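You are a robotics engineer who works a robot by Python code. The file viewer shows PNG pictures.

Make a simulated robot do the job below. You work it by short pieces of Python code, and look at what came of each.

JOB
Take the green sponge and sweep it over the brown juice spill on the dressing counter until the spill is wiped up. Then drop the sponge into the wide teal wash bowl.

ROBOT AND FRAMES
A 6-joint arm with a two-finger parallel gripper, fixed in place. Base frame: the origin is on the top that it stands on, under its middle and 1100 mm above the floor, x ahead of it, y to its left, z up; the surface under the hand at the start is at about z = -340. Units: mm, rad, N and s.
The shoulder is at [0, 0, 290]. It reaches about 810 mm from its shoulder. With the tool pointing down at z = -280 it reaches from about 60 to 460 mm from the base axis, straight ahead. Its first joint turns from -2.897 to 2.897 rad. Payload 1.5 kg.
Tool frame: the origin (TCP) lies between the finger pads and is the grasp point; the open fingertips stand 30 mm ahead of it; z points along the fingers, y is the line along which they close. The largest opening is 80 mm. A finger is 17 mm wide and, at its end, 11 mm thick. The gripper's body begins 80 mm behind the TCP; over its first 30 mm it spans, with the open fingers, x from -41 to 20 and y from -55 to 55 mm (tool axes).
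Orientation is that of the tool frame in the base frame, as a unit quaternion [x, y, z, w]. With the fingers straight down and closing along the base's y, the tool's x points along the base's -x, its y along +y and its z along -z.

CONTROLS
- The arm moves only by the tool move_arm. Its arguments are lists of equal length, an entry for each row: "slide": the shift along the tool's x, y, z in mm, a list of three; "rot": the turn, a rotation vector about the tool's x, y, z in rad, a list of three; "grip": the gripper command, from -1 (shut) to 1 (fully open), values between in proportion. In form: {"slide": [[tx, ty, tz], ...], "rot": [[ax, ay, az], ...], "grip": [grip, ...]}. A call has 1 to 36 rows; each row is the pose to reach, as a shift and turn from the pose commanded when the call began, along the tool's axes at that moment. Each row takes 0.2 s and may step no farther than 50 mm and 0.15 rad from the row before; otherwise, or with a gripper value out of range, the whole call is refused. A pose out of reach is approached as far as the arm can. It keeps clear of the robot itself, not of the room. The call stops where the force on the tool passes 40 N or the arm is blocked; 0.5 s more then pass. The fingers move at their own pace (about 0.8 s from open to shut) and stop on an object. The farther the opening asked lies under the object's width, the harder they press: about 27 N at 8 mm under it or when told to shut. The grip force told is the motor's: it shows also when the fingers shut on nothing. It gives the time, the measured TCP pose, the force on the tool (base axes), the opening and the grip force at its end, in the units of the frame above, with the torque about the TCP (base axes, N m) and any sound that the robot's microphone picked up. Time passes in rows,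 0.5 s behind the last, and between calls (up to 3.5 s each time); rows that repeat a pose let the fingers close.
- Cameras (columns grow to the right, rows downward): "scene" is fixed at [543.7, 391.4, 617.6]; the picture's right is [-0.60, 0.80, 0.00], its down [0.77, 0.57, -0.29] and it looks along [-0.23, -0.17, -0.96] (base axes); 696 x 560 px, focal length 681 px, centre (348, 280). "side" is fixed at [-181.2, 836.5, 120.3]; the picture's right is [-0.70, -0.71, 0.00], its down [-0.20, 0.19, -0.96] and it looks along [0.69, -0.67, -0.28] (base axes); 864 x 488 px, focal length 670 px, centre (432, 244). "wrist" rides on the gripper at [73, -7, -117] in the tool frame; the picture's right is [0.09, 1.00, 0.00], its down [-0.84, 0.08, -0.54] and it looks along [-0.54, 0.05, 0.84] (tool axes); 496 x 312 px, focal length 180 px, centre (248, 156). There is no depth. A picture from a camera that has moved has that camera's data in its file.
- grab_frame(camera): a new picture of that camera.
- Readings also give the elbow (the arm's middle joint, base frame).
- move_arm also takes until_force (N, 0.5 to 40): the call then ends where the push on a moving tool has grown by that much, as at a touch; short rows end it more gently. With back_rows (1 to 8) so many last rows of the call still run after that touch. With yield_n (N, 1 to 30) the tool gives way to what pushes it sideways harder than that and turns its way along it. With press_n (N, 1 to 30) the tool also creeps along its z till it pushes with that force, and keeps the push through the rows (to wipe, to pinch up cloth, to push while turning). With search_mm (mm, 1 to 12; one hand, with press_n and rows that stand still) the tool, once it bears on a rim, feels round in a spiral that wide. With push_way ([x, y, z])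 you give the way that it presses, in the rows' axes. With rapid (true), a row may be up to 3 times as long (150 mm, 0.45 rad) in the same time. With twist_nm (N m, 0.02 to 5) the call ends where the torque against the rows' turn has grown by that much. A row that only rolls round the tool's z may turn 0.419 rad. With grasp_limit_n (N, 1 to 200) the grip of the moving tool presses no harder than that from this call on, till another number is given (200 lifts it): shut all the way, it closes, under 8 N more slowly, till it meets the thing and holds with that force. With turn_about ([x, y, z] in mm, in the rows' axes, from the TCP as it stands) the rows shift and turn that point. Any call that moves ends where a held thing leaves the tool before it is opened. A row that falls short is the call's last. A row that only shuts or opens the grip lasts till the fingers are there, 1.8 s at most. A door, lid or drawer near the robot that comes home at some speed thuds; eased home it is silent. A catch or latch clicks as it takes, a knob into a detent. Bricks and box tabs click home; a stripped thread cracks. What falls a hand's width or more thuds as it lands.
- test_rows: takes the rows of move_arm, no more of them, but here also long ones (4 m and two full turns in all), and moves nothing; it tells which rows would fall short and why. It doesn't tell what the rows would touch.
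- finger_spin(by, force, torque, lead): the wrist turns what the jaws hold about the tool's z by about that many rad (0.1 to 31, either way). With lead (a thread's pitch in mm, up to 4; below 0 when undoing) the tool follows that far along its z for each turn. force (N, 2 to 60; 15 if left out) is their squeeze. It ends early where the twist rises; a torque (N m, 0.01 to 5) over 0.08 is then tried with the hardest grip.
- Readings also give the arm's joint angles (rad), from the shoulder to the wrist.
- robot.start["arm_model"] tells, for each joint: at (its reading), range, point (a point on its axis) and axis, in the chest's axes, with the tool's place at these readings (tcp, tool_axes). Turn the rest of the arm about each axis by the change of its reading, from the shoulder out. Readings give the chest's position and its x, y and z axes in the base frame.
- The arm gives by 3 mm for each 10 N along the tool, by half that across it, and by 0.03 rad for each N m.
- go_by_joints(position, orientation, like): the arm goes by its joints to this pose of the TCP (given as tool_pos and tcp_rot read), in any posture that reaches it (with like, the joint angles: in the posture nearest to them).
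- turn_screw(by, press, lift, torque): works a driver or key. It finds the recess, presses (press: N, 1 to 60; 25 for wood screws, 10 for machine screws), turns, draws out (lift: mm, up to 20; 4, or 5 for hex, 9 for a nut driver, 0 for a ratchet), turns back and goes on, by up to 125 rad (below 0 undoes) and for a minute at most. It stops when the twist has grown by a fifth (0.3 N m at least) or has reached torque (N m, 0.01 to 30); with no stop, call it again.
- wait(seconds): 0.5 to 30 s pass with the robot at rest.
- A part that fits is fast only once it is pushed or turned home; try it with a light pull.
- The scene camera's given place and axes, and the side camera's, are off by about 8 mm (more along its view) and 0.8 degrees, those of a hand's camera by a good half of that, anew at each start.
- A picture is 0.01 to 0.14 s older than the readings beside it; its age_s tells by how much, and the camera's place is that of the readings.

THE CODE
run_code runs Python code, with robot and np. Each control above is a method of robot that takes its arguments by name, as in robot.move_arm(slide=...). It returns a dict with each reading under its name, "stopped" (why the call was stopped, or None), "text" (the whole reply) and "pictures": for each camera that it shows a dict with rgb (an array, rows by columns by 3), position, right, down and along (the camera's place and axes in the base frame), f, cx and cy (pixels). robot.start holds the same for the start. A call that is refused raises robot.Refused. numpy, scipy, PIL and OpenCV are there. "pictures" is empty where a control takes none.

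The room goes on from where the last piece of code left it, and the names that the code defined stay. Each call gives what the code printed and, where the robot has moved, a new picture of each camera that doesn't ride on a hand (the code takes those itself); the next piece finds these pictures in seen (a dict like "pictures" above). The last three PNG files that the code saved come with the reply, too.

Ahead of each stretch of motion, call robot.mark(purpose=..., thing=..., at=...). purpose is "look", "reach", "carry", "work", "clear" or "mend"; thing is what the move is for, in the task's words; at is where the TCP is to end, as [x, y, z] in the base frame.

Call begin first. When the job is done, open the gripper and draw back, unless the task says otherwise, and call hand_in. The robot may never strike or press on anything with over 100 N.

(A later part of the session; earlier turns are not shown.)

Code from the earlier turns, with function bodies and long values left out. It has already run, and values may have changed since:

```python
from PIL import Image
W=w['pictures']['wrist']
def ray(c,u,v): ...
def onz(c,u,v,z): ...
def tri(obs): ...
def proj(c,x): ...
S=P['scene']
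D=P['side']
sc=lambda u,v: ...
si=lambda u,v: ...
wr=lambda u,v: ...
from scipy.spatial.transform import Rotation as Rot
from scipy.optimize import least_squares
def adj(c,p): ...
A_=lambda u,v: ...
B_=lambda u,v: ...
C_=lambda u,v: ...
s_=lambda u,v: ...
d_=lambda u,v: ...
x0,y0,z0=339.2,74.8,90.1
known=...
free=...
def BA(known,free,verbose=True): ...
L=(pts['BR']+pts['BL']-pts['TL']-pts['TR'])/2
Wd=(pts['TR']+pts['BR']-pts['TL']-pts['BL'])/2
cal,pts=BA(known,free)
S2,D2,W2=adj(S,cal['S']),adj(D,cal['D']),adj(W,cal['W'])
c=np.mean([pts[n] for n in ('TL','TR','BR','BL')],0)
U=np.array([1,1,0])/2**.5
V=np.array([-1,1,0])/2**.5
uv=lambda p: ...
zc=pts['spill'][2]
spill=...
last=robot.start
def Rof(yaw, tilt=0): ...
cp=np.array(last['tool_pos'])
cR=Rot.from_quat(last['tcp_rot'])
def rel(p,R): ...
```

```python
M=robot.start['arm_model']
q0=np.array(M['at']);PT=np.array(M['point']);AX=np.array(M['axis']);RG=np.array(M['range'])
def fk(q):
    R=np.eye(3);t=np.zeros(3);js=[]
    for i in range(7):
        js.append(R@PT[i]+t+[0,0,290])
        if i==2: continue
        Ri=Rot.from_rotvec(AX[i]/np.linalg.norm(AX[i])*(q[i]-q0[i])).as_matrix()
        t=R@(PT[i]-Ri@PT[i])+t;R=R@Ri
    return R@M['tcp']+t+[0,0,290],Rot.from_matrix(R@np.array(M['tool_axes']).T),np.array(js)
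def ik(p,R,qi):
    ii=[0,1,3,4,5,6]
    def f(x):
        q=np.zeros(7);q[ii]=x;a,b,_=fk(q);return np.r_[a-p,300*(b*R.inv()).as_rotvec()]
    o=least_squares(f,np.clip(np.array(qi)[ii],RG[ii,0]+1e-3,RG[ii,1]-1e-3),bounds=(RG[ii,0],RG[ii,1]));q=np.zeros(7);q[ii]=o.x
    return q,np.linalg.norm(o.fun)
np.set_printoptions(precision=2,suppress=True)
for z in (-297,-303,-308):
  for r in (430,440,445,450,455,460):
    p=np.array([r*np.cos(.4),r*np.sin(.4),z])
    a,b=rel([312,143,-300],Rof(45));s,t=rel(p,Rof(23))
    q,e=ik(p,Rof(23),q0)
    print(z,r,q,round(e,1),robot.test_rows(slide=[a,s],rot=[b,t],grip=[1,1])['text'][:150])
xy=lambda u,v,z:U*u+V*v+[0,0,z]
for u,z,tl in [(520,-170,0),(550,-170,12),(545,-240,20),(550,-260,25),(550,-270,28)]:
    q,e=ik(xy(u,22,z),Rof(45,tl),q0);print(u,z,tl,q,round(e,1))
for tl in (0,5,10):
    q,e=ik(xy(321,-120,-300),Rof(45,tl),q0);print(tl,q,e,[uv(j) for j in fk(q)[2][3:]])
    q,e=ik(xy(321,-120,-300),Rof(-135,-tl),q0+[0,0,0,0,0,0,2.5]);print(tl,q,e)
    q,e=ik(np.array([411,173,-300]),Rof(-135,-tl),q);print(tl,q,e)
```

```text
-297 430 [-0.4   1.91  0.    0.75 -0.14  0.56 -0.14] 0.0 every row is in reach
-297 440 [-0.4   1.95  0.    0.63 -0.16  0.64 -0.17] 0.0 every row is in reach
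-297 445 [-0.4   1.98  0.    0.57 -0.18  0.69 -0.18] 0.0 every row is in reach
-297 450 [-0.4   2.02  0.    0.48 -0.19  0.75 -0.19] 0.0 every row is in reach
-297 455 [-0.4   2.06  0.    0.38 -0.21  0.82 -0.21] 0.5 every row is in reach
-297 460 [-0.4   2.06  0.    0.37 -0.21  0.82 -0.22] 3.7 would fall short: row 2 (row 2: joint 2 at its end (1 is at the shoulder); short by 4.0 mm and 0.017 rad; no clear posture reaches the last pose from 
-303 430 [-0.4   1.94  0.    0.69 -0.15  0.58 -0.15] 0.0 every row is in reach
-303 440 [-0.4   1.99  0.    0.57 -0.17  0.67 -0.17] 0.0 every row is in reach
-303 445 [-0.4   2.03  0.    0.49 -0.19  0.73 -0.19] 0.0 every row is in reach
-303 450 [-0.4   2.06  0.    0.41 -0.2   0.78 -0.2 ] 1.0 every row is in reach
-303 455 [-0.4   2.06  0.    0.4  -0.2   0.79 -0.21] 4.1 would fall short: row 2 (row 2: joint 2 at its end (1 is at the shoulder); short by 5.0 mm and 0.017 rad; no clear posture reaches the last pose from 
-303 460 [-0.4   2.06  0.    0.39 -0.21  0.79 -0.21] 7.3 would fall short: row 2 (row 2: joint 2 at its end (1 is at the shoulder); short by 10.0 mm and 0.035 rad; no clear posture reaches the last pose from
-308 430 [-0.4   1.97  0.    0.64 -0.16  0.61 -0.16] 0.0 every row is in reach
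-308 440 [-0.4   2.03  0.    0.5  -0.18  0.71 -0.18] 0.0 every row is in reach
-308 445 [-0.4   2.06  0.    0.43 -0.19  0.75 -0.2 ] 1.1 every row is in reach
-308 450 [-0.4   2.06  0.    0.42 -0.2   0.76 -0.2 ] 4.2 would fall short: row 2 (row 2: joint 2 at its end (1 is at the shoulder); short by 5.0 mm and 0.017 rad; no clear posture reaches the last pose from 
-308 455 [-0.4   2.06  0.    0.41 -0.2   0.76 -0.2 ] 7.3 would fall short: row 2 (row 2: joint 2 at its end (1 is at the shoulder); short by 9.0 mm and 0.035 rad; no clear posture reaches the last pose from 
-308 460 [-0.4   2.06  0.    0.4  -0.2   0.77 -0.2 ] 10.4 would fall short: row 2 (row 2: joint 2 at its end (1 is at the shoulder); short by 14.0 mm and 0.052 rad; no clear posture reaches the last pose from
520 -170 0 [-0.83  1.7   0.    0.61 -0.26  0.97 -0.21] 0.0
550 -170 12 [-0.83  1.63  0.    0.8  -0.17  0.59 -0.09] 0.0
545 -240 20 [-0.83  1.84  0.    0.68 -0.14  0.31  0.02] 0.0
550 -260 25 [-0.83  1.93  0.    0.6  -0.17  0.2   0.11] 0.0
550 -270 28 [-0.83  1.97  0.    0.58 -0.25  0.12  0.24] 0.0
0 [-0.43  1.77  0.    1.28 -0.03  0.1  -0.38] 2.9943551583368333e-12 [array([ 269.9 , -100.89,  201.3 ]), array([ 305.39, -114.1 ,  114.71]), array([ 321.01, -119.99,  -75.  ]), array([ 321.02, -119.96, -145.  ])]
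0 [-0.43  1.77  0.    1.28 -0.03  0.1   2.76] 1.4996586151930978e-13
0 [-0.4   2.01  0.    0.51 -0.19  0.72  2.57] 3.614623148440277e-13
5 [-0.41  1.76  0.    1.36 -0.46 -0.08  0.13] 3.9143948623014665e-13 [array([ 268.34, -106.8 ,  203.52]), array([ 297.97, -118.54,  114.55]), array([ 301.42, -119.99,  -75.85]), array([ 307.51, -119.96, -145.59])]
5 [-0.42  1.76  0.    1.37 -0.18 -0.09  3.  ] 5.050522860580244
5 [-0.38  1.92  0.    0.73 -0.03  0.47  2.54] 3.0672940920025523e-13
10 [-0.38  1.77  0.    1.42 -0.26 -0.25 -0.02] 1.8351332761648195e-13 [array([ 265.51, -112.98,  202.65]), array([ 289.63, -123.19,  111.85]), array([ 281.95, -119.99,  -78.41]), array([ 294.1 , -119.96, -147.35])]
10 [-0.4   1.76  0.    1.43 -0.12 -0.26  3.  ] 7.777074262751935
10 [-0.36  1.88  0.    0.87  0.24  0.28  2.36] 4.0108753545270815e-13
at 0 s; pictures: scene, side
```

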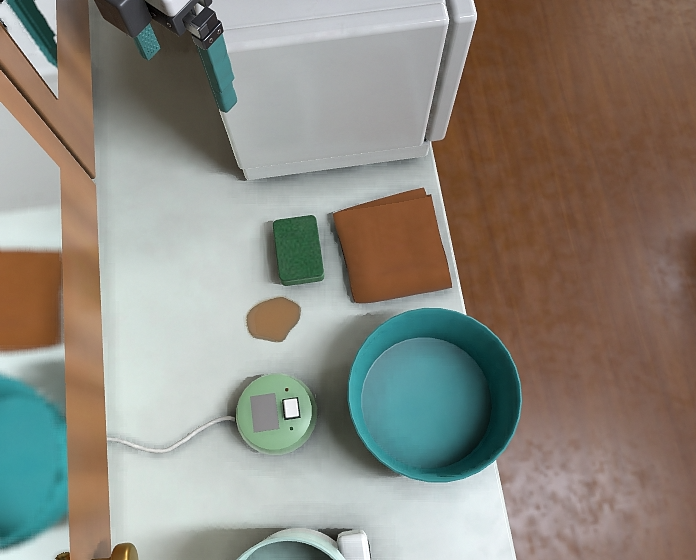

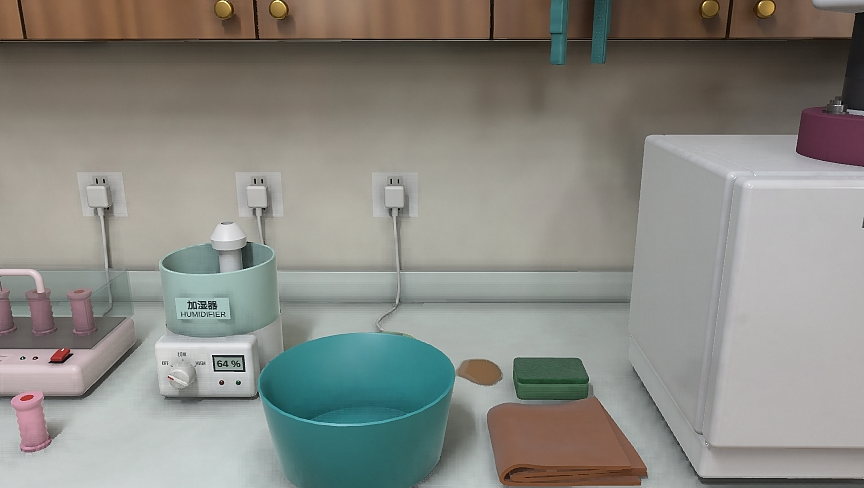

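```python
from scipy.spatial.transform import Slerp
np.set_printoptions(precision=1,suppress=True)
def send(poses,grips,resync=False,**kw):
    global cp,cR,last
    sl,ro=zip(*[rel(p,R) for p,R in poses])
    if np.isscalar(grips): grips=[grips]*len(poses)
    last=robot.move_arm(slide=list(sl),rot=list(ro),grip=[float(g) for g in grips],**kw)
    if last['stopped'] or resync:
        cp=np.array(last['tool_pos']);cR=Rot.from_quat(last['tcp_rot'])
    else:
        cp=np.array(poses[-1][0],float);cR=poses[-1][1]
    print(last['text'])
    return last
def ease(n):
    t=np.arange(1,n+1)/n; return 0.5*t+0.5*(3*t**2-2*t**3)
def line(p,R,n):
    sl=Slerp([0,1],Rot.concatenate([cR,R]))
    return [(cp+(np.array(p)-cp)*s,sl(min(s,1))) for s in ease(n)]
tgt=xy(326,-120,-70)
robot.mark(purpose='reach',thing='green sponge',at=[312,143,-298])
send(line(tgt,Rof(45),9),1)
W1=robot.grab_frame(camera='wrist')['pictures']['wrist']
D1=robot.grab_frame(camera='side')['pictures']['side'];S1=robot.grab_frame(camera='scene')['pictures']['scene']
st1=last
Image.fromarray(W1['rgb']).resize((1488,936),Image.LANCZOS).save('w.png')
Image.fromarray(D1['rgb']).crop((460,0,760,260)).resize((1500,1300),Image.LANCZOS).save('b.png')
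Image.fromarray(S1['rgb']).crop((160,40,400,300)).resize((1200,1300),Image.LANCZOS).save('a.png')
```

```text
time_s: 2.3
tool_pos: [314.4, 144.5, -72.2]
tcp_rot: [-0.385, 0.923, -0.001, 0.0]
contact_force: [-0.5, -0.1, -0.3]
torque: [0.0, 0.01, -0.02]
width: 79.9
grasp_force: 0.1
joint angles: [-0.431, 1.007, 0.0, 1.965, -0.058, 0.194, -0.398]
elbow: [245.6, 111.9, 424.9]
joints allow a turn about the tool's z of: [3.491, -2.618]
chest position: [-0.0, 0.1, 290.1]
chest axes: [[1.0, 0.0, 0.0], [0.0, 1.0, 0.0], [0.0, 0.0, 1.0]]
at 2 s; pictures: scene, side, w.png, b.png, a.png
```

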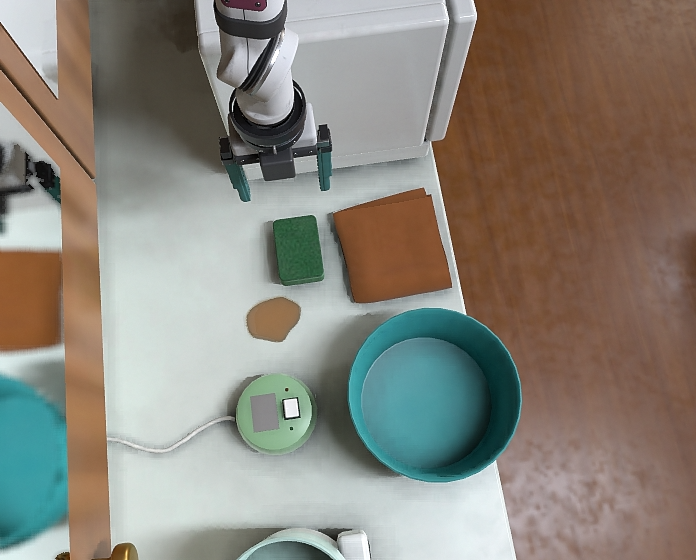

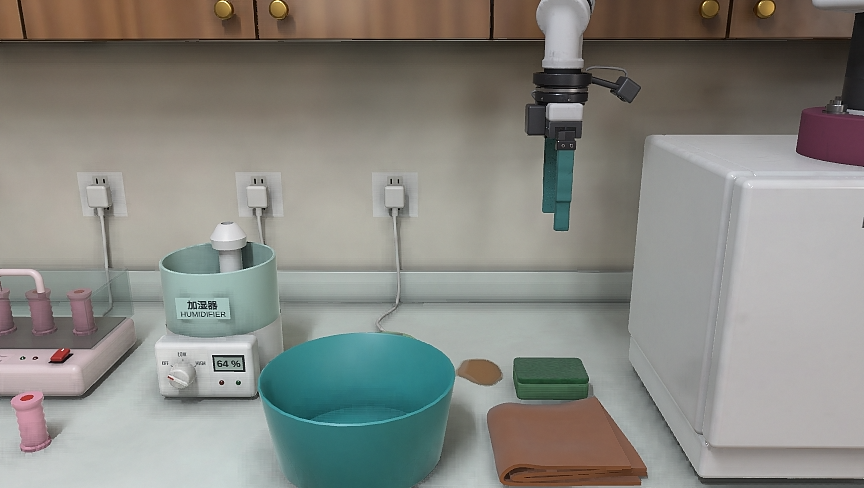

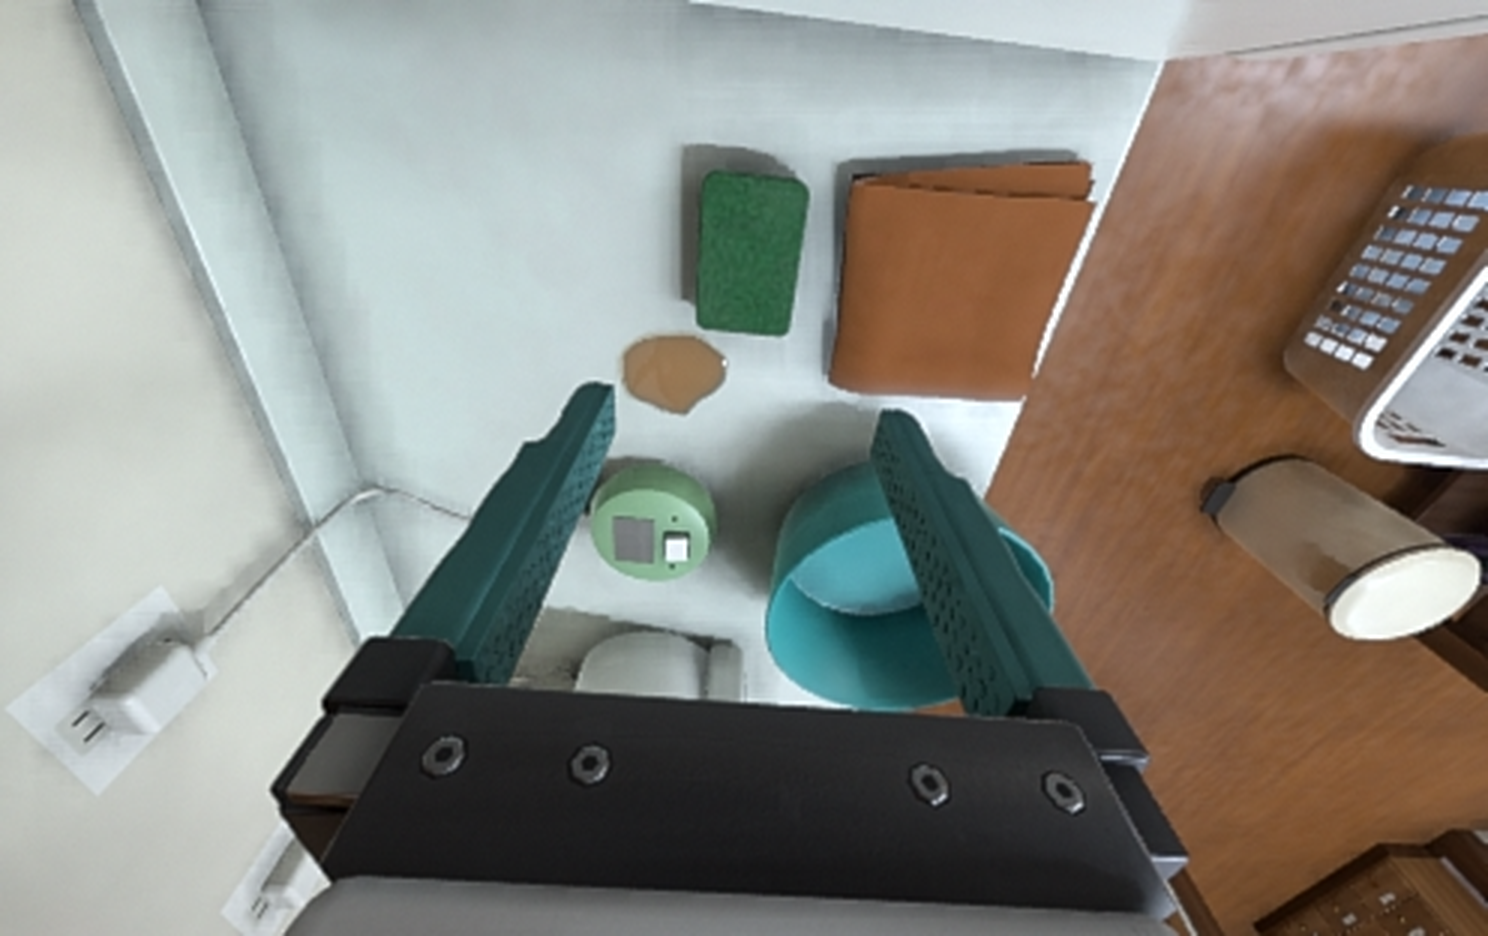

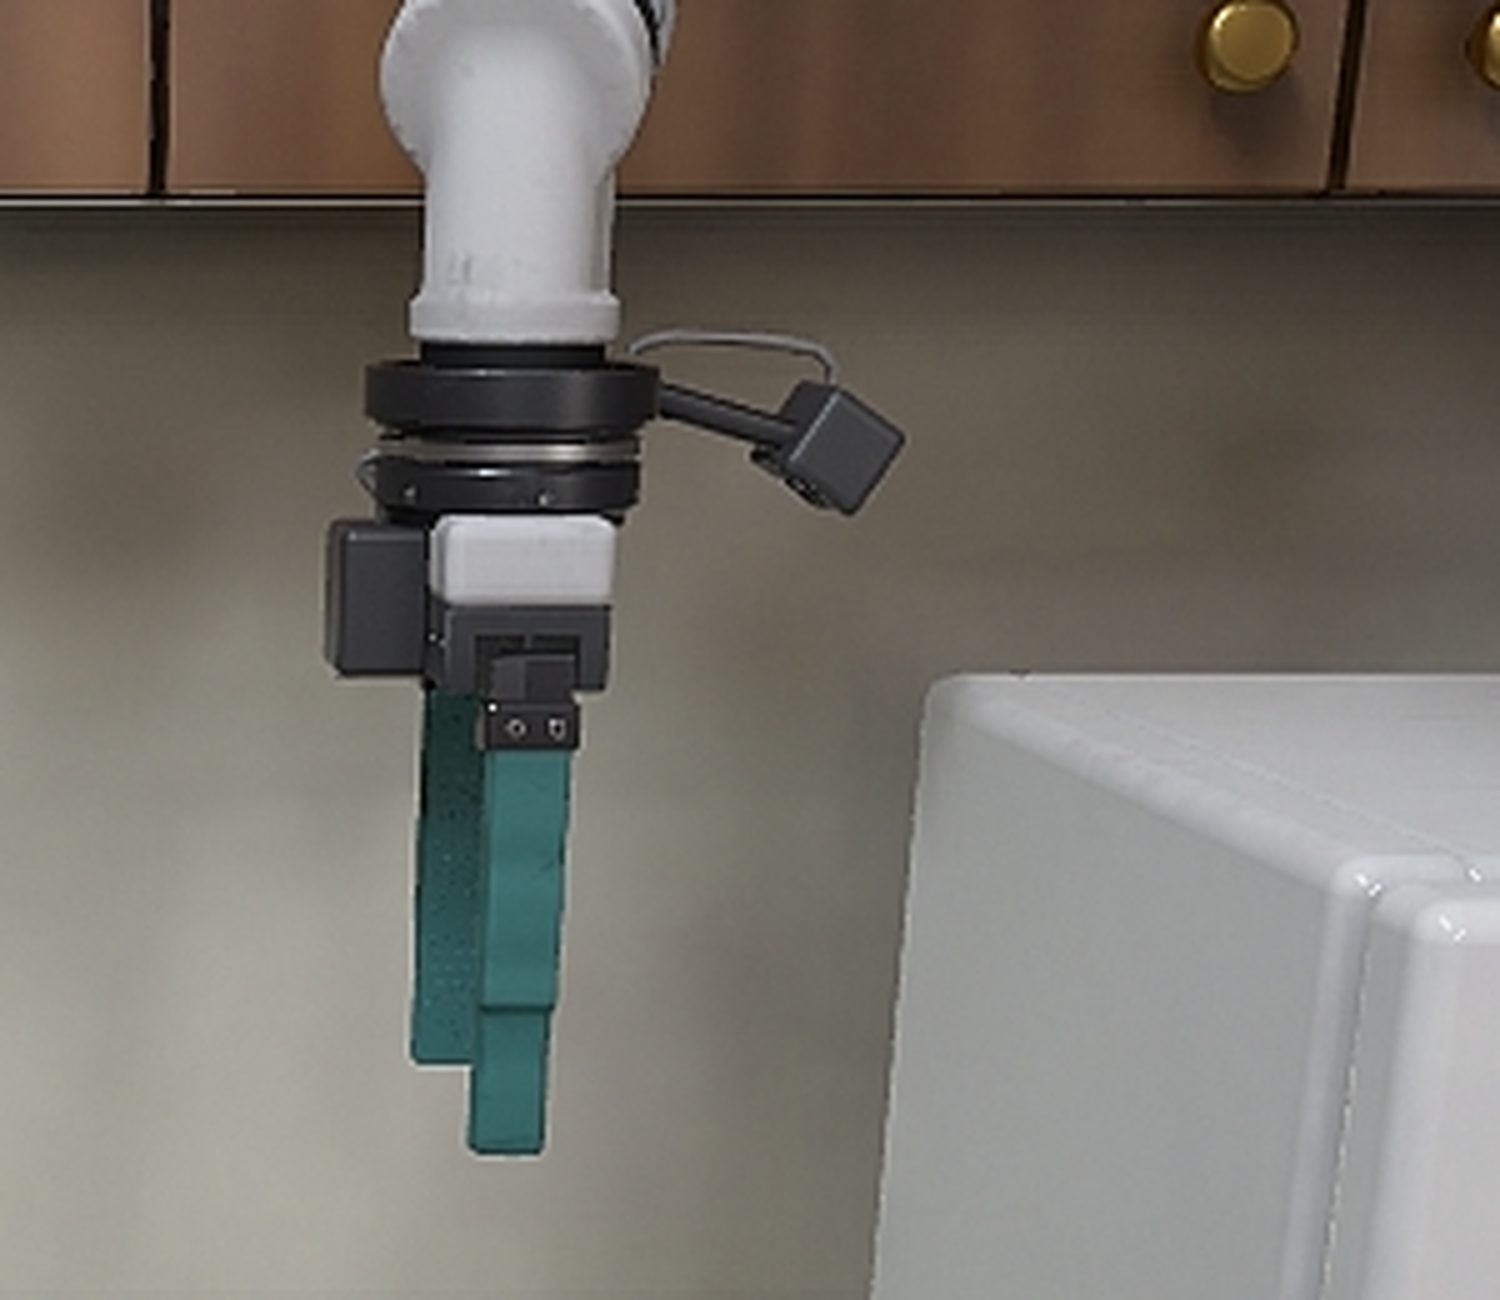

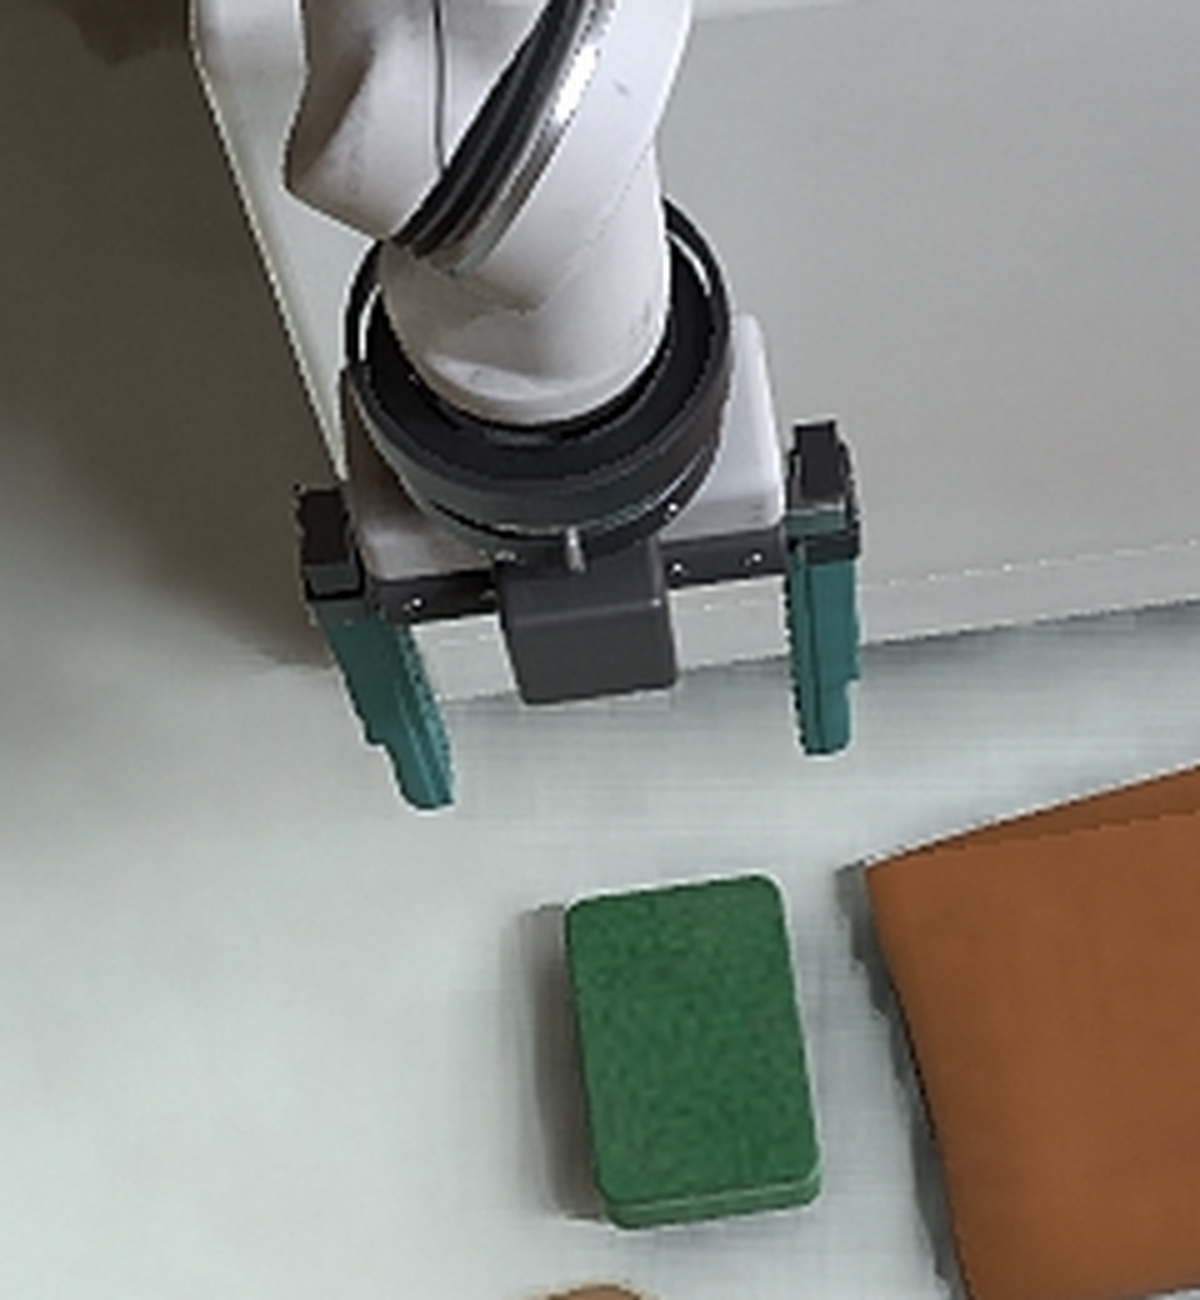

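```python
def tp(st,l): return np.array(st['tool_pos'])+Rot.from_quat(st['tcp_rot']).apply(l)
a_=lambda u,v:('S',S,160+u/5,40+v/5)
b_=lambda u,v:('D',D,460+u/5,v/5)
w_=lambda u,v:('W',W1,u/3,v/3)
known2=known+[(tp(st1,[-8.5,-40,30]),[a_(455,804)]),(tp(st1,[-8.5,40,30]),[a_(802,755)]),(tp(st1,[0,48,30]),[b_(508,1155)]),(tp(st1,[-8.5,-40,30]),[b_(415,1064)])]
free2={k:list(v) for k,v in free.items()}
for k,p in dict(TL=(703,169),TR=(810,178),BR=(789,337),BL=(696,328),spill=(674,372),btn=(677,549),tw1=(853,181)).items(): free2[k].append(w_(*p))
free2['fr']=[('S',S,246.5,180),('S',S,246.5,180.01)]
def BA(known,free,init):
    names=list(free)
    X0=np.concatenate([np.zeros(18)]+[init[n] if n in init else tri([o[1:] for o in free[n]])[0] for n in names])
    idx={'S':0,'D':6,'W':12}
    def res(X):
        r=[]
        for k,i in idx.items():
            s=0.55 if k=='W' else 1
            r+=list(X[i:i+3]/(np.array([8,8,12])*s))+list(X[i+3:i+6]/(0.012*s))
        pts={n:X[18+3*j:21+3*j] for j,n in enumerate(names)}
        for x,obs in list(known)+[(pts[n],free[n]) for n in names]:
            for k,c,u,v in obs:
                r+=list((proj(adj(c,X[idx[k]:idx[k]+6]),x)-[u,v])/0.7)
        zs=np.array([pts[n][2] for n in ('TL','TR','BR','BL')]);r+=list((zs-zs.mean())/0.5)
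        r.append((pts['spill'][2]+340)/6)
        return np.array(r)
    o=least_squares(res,X0,x_scale='jac');X=o.x
    pts={n:X[18+3*j:21+3*j] for j,n in enumerate(names)}
    print('cost',o.cost,len(o.fun),np.abs(o.fun).max())
    for k,i in idx.items(): print(k,X[i:i+3],np.degrees(X[i+3:i+6]))
    for n in names: print(n,pts[n],uv(pts[n]))
    return {k:X[i:i+6] for k,i in idx.items()},pts
del free2['fr']
cal,pts=BA(known2,free2,pts)
S2,D2,W2=adj(S,cal['S']),adj(D,cal['D']),adj(W1,cal['W'])
c=np.mean([pts[n] for n in ('TL','TR','BR','BL')],0);print('sponge',c,uv(c))
def onv(cam,u,v,vv):
    p,d=ray(cam,u,v);return p+d*(vv-p@V)/(d@V)
print('cam tip',uv(onv(D2,460+906/5,437/5,-113)),uv(np.array(st1['tool_pos'])))
print('sponge bottom',uv(onv(D2,240+1250/4,300+399/4,uv(pts['TR'])[1])),'top',uv(onv(D2,240+1250/4,300+319/4,uv(pts['TR'])[1])))
print('towel edge',[uv(onz(W2,u/3,v/3,-322)) for u,v in [(853,181),(845,250),(838,330),(831,380)]])
print('fridge',uv(onz(S2,90+830/6,310/6,-8)),uv(onz(S2,290,275/6,-8)))
```

```text
cost 29.716619486751107 105 3.0494573138633188
S [  3.1 -11.3   2.2] [-0.5  0.4  0.1]
D [-3.  -0.3  1.4] [-0.9 -0.6  0.1]
W [-1.5 -4.2 -2.3] [ 0.3 -0.1 -0.1]
TL [ 300.9   85.8 -313.2] [ 273.5 -152.1 -313.2]
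TR [ 255.2  130.3 -313.5] [ 272.6  -88.3 -313.5]
BR [ 323.   198.7 -313.4] [ 368.9  -87.9 -313.4]
BL [ 367.8  153.5 -313.2] [ 368.6 -151.6 -313.2]
spill [ 412.8  173.4 -344.5] [ 414.5 -169.2 -344.5]
btn [ 499.7  277.1 -295.3] [ 549.3 -157.4 -295.3]
tw1 [ 235.5  148.6 -324.3] [ 271.6  -61.5 -324.3]
sponge [ 311.8  142.1 -313.3] [ 320.9 -120.  -313.3]
cam tip [ 230.5 -113.    65.1] [ 324.5 -120.1  -72.2]
sponge bottom [ 321.1  -88.3 -343.8] top [ 322.5  -88.3 -313.8]
towel edge [array([ 271.3,  -62.8, -322. ]), array([ 310.4,  -59.9, -322. ]), array([ 362.3,  -54.5, -322. ]), array([ 399.4,  -52.5, -322. ])]
fridge [ 200. -159.   -8.] [202.4 -93.3  -8. ]
at 2 s; pictures: none, as the robot has not moved
```

```python
tgt=xy(320,-120,-299)
robot.mark(purpose='reach',thing='green sponge',at=list(map(float,tgt)))
send(line(tgt,Rof(45),10),1)
def shots(sb=(420,250,660,430),cb=(190,170,400,400)):
    global Wn,Dn,Sn
    Wn=robot.grab_frame(camera='wrist')['pictures']['wrist']
    Dn=robot.grab_frame(camera='side')['pictures']['side'];Sn=robot.grab_frame(camera='scene')['pictures']['scene']
    Image.fromarray(Wn['rgb']).resize((1488,936),Image.LANCZOS).save('w.png')
    Image.fromarray(Dn['rgb']).crop(sb).resize(((sb[2]-sb[0])*5,(sb[3]-sb[1])*5),Image.LANCZOS).save('b.png')
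    Image.fromarray(Sn['rgb']).crop(cb).resize(((cb[2]-cb[0])*5,(cb[3]-cb[1])*5),Image.LANCZOS).save('a.png')
shots()
```

```text
time_s: 4.7
tool_pos: [310.9, 141.6, -299.0]
tcp_rot: [-0.383, 0.924, 0.0, -0.001]
contact_force: [0.1, -1.3, -0.2]
torque: [0.02, -0.03, 0.03]
width: 79.9
grasp_force: 0.0
joint angles: [-0.429, 1.766, 0.0, 1.288, -0.035, 0.101, -0.375]
elbow: [259.3, 118.3, 200.8]
joints allow a turn about the tool's z of: [3.491, -2.793]
chest position: [-0.0, 0.1, 290.1]
chest axes: [[1.0, 0.0, 0.0], [0.0, 1.0, 0.0], [0.0, 0.0, 1.0]]
at 5 s; pictures: scene, side, w.png, b.png, a.png
```

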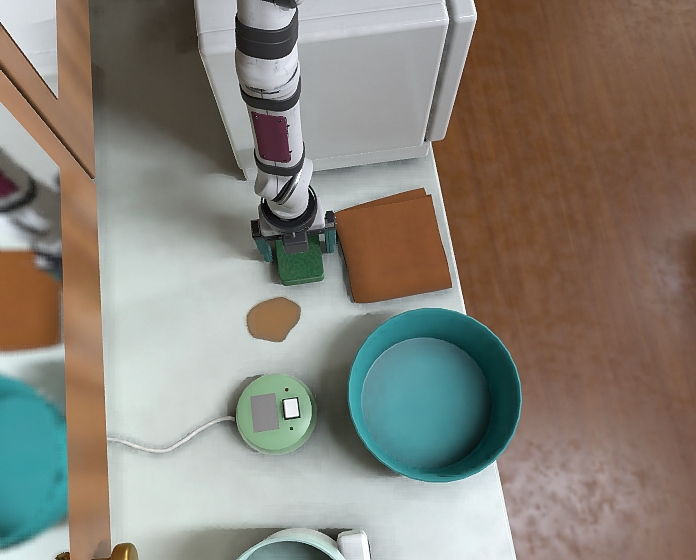

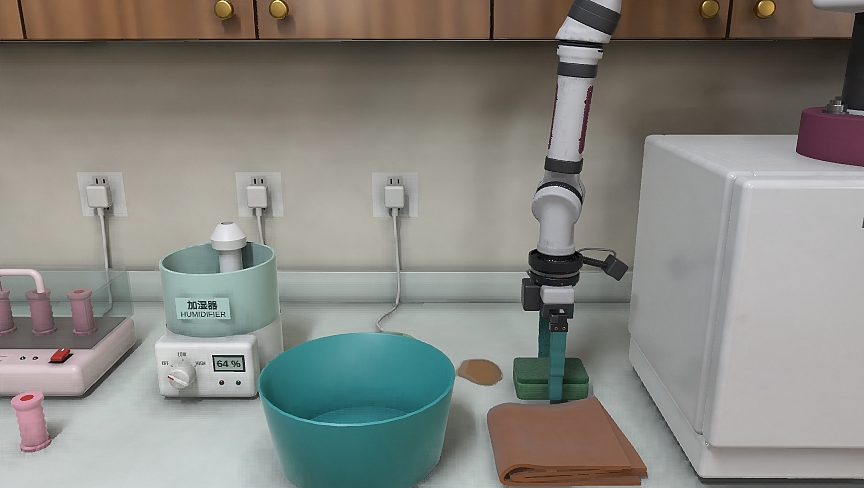

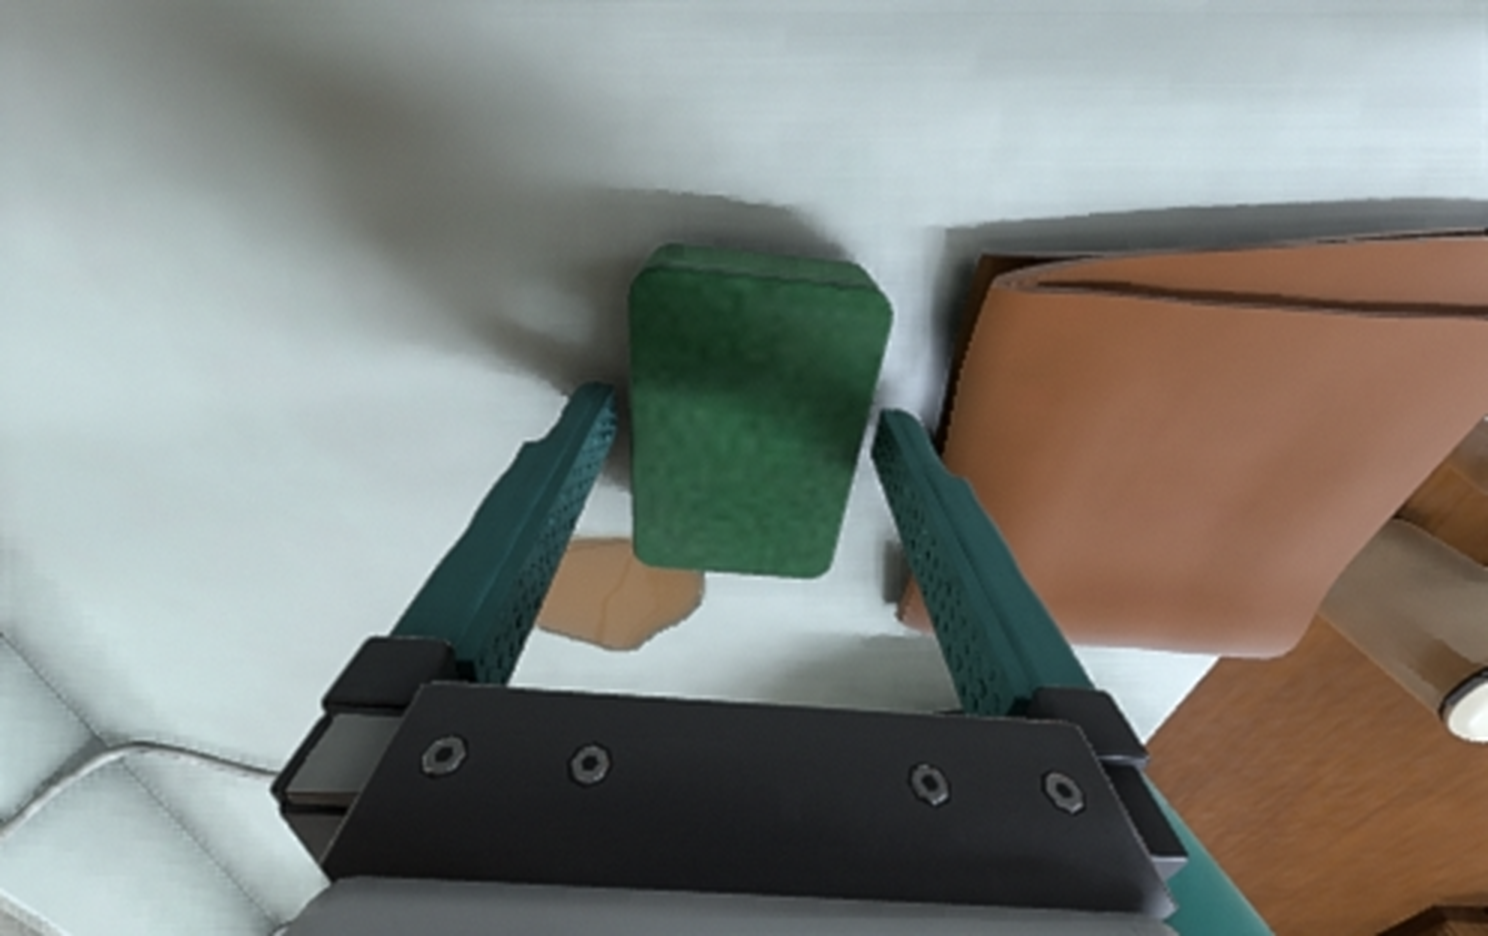

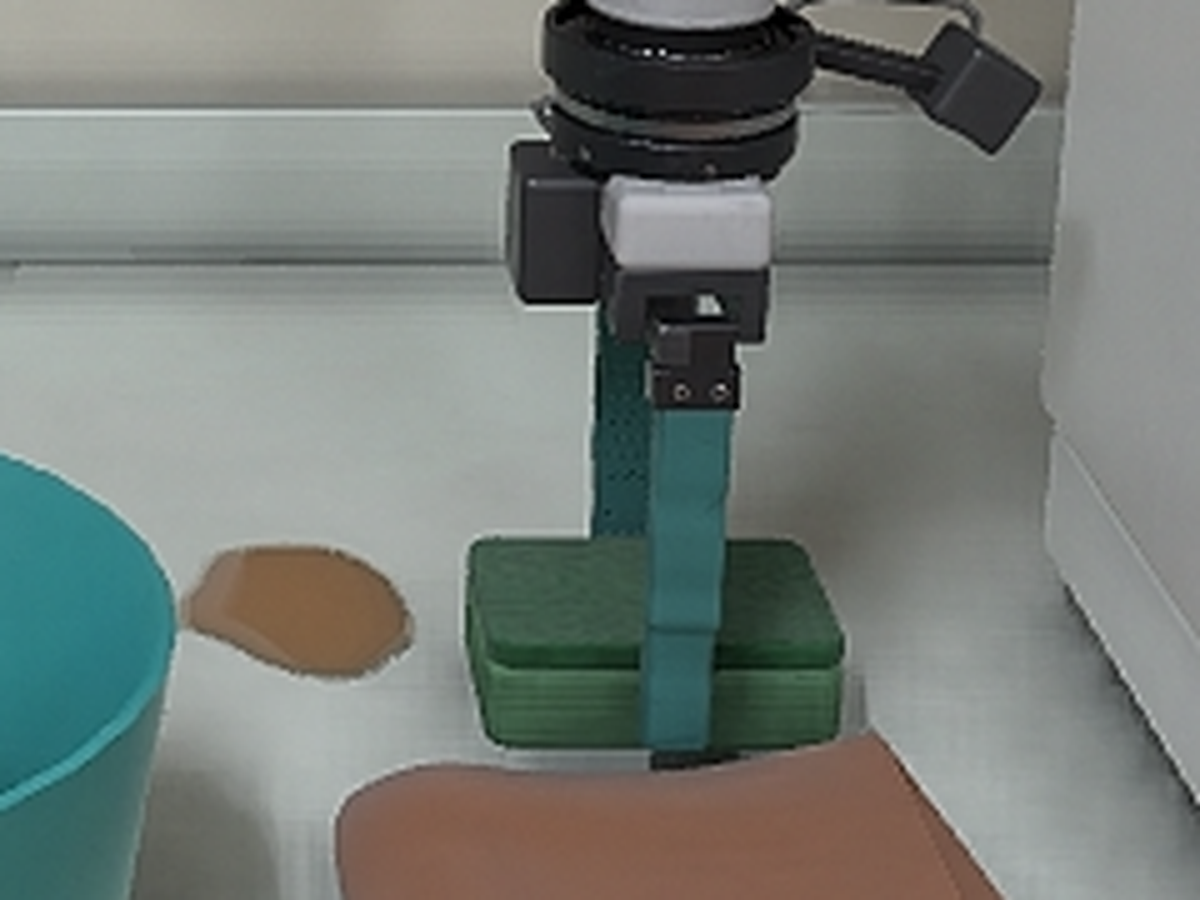

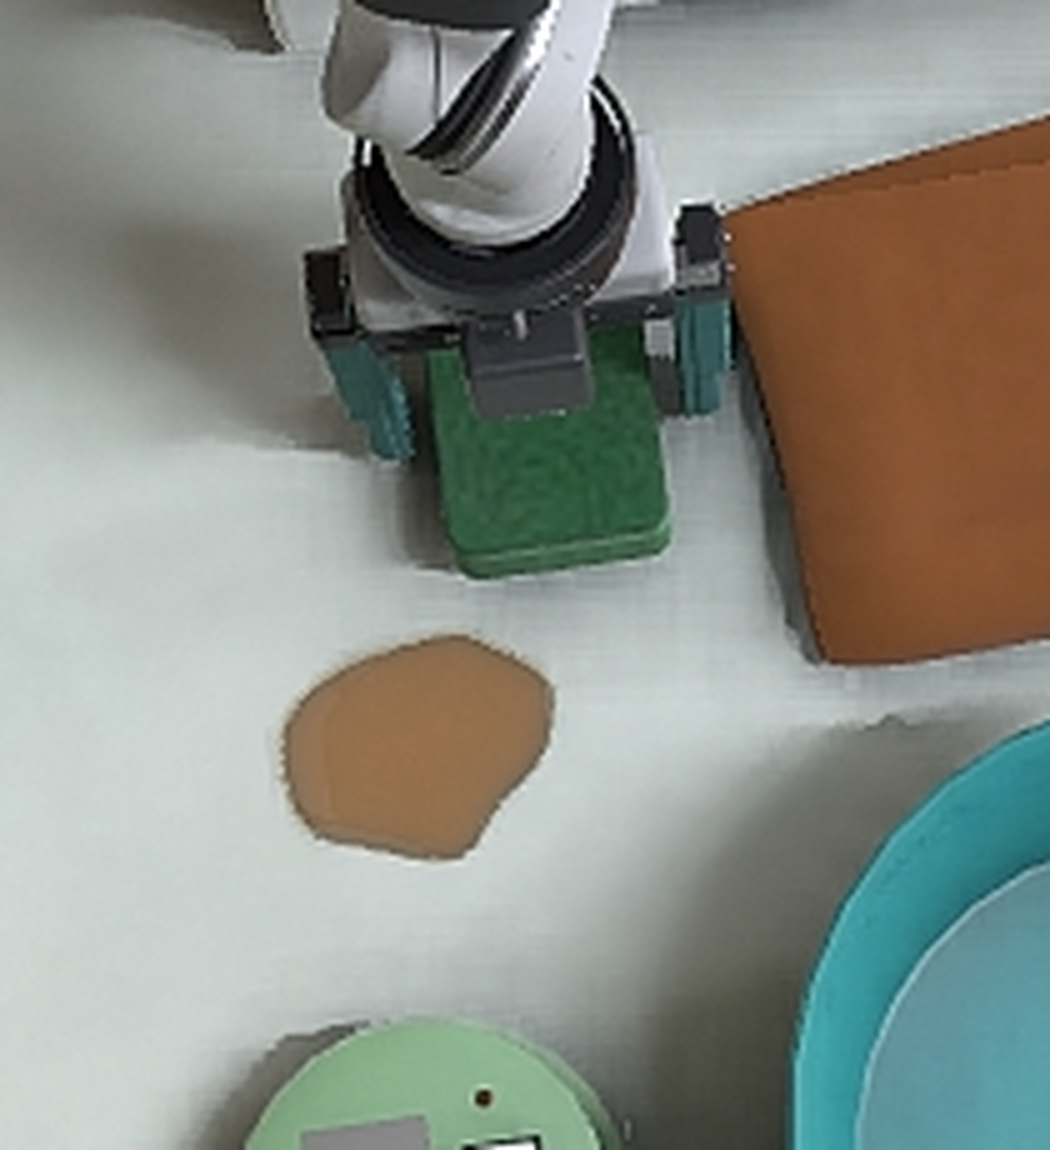

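```python
st2=last;Wg=Wn
a2=lambda u,v:('S',S,190+u/5,170+v/5)
b2=lambda u,v:('D',D,420+u/5,250+v/5)
w2=lambda u,v:('W',Wg,u/3,v/3)
known3=known2+[(tp(st2,[-8.5,-40,30]),[a2(415,459)]),(tp(st2,[-8.5,40,30]),[a2(684,416)]),(tp(st2,[0,48,30]),[b2(677,751)])]
free3={k:list(v) for k,v in free2.items()}
for k,p in dict(TL=(628,264),TR=(897,290),BR=(829,580),BL=(634,565)).items(): free3[k].append(w2(*p))
cal,pts=BA(known3,free3,pts)
S2,D2,W2=adj(S,cal['S']),adj(D,cal['D']),adj(Wg,cal['W'])
c=np.mean([pts[n] for n in ('TL','TR','BR','BL')],0);print('sponge',c,uv(c))
print('sponge bottom',uv(onv(D2,240+1250/4,300+399/4,uv(pts['TR'])[1])))
zc=-342
spill=np.array([onz(S2,200+p[0]/4,150+p[1]/4,zc) for p in [(325,588),(400,630),(400,670),(330,768),(215,752),(187,690),(200,635),(260,603)]])
for p in spill: print(p,uv(p),np.hypot(*p[:2]).round(1),np.degrees(np.arctan2(p[1],p[0])).round(1))
print('towel',[uv(onz(S2,200+p[0]/4,150+p[1]/4,-325)) for p in [(533,255),(925,180),(1007,548),(620,608)]])
print('green',[uv(onz(S2,200+p[0]/4,150+p[1]/4,-315)) for p in [(300,893),(145,1050),(468,1050),(310,1220)]])
for z in (-245,-240,-235,-230):
    a=np.array([uv(onz(S2,200+p[0]/4,150+p[1]/4,z)) for p in [(590,980),(940,630),(1288,980),(950,1330)]])
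    b=np.array([uv(onz(D2,240+p[0]/4,300+p[1]/4,z)) for p in [(75,335),(500,130),(860,295),(430,503)]])
    print(z,a.mean(0),np.linalg.norm(a[0]-a[2]),(b[0]+b[2])/2,(b[1]+b[3])/2,np.linalg.norm(b[1]-b[3]))
```

```text
cost 45.64795603562143 119 3.1984586340644228
S [ 4.2 -7.3  3.4] [-0.2  0.3  0.2]
D [-3.3  3.3  8.8] [-0.6 -0.4 -0. ]
W [-0.4 -4.2 -5.1] [ 0.2 -0.4 -0.2]
TL [ 301.    84.7 -310.9] [ 272.7 -153.  -310.9]
TR [ 256.3  129.  -311.3] [ 272.5  -90.  -311.3]
BR [ 323.1  196.6 -311.5] [ 367.5  -89.4 -311.5]
BL [ 367.7  151.2 -311.2] [ 367.  -153.1 -311.2]
spill [ 412.5  171.6 -341.6] [ 413.  -170.3 -341.6]
btn [ 499.5  275.2 -291.7] [ 547.8 -158.6 -291.7]
tw1 [ 235.9  147.4 -321.4] [ 271.   -62.5 -321.4]
sponge [ 312.   140.4 -311.2] [ 319.9 -121.4 -311.2]
sponge bottom [ 320.2  -90.  -341.2]
[ 379.4  159.6 -342. ] [ 381.1 -155.4 -342. ] 411.6 22.8
[ 375.8  191.2 -342. ] [ 400.9 -130.5 -342. ] 421.6 27.0
[ 387.6  200.2 -342. ] [ 415.7 -132.5 -342. ] 436.3 27.3
[ 431.   201.9 -342. ] [ 447.5 -162.  -342. ] 475.9 25.1
[ 450.7  165.2 -342. ] [ 435.5 -201.9 -342. ] 480.1 20.1
[ 438.9  142.9 -342. ] [ 411.4 -209.3 -342. ] 461.6 18.0
[ 420.2  133.9 -342. ] [ 391.8 -202.4 -342. ] 441.0 17.7
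[ 397.9  144.  -342. ] [ 383.2 -179.5 -342. ] 423.1 19.9
towel [array([ 270.3,  -62.2, -325. ]), array([ 262.5,   87.5, -325. ]), array([ 408.2,   89.9, -325. ]), array([ 409.2,  -51.3, -325. ])]
green [array([ 495. , -175.9, -315. ]), array([ 539.8, -233.9, -315. ]), array([ 556.3, -126.3, -315. ]), array([ 603.4, -185.8, -315. ])]
-245 [ 562.8   26.1 -245. ] 219.49937170940188 [ 561.7   35.7 -245. ] [ 564.4   21.3 -245. ] 222.61144565561102
-240 [ 563.3   25.4 -240. ] 218.22538878178128 [ 560.4   45.1 -240. ] [ 563.1   30.9 -240. ] 219.51699371985669
-235 [ 563.8   24.6 -235. ] 216.95140585416078 [ 559.1   54.5 -235. ] [ 561.7   40.5 -235. ] 216.42254178410235
-230 [ 564.3   23.9 -230. ] 215.67742292654017 [ 557.7   63.9 -230. ] [ 560.3   50.1 -230. ] 213.3280898483481
at 5 s; pictures: none, as the robot has not moved
```

```python
robot.mark(purpose='reach',thing='green sponge',at=list(map(float,cp)))
send([(cp,cR)],0.3)
shots()
```

```text
time_s: 5.5
tool_pos: [311.0, 141.6, -298.7]
tcp_rot: [-0.383, 0.924, 0.0, 0.0]
contact_force: [0.2, -0.5, 0.2]
mean force: [-0.06, -0.05, 0.49]
torque: [-0.02, 0.01, -0.01]
width: 53.5
grasp_force: 4.5
joint angles: [-0.429, 1.765, 0.0, 1.292, -0.033, 0.098, -0.374]
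elbow: [262.8, 121.6, 201.3]
joints allow a turn about the tool's z of: [3.491, -2.793]
chest position: [-0.0, 0.1, 290.1]
chest axes: [[1.0, 0.0, 0.0], [0.0, 1.0, 0.0], [0.0, 0.0, 1.0]]
at 6 s; pictures: scene, side, w.png, b.png, a.png
```

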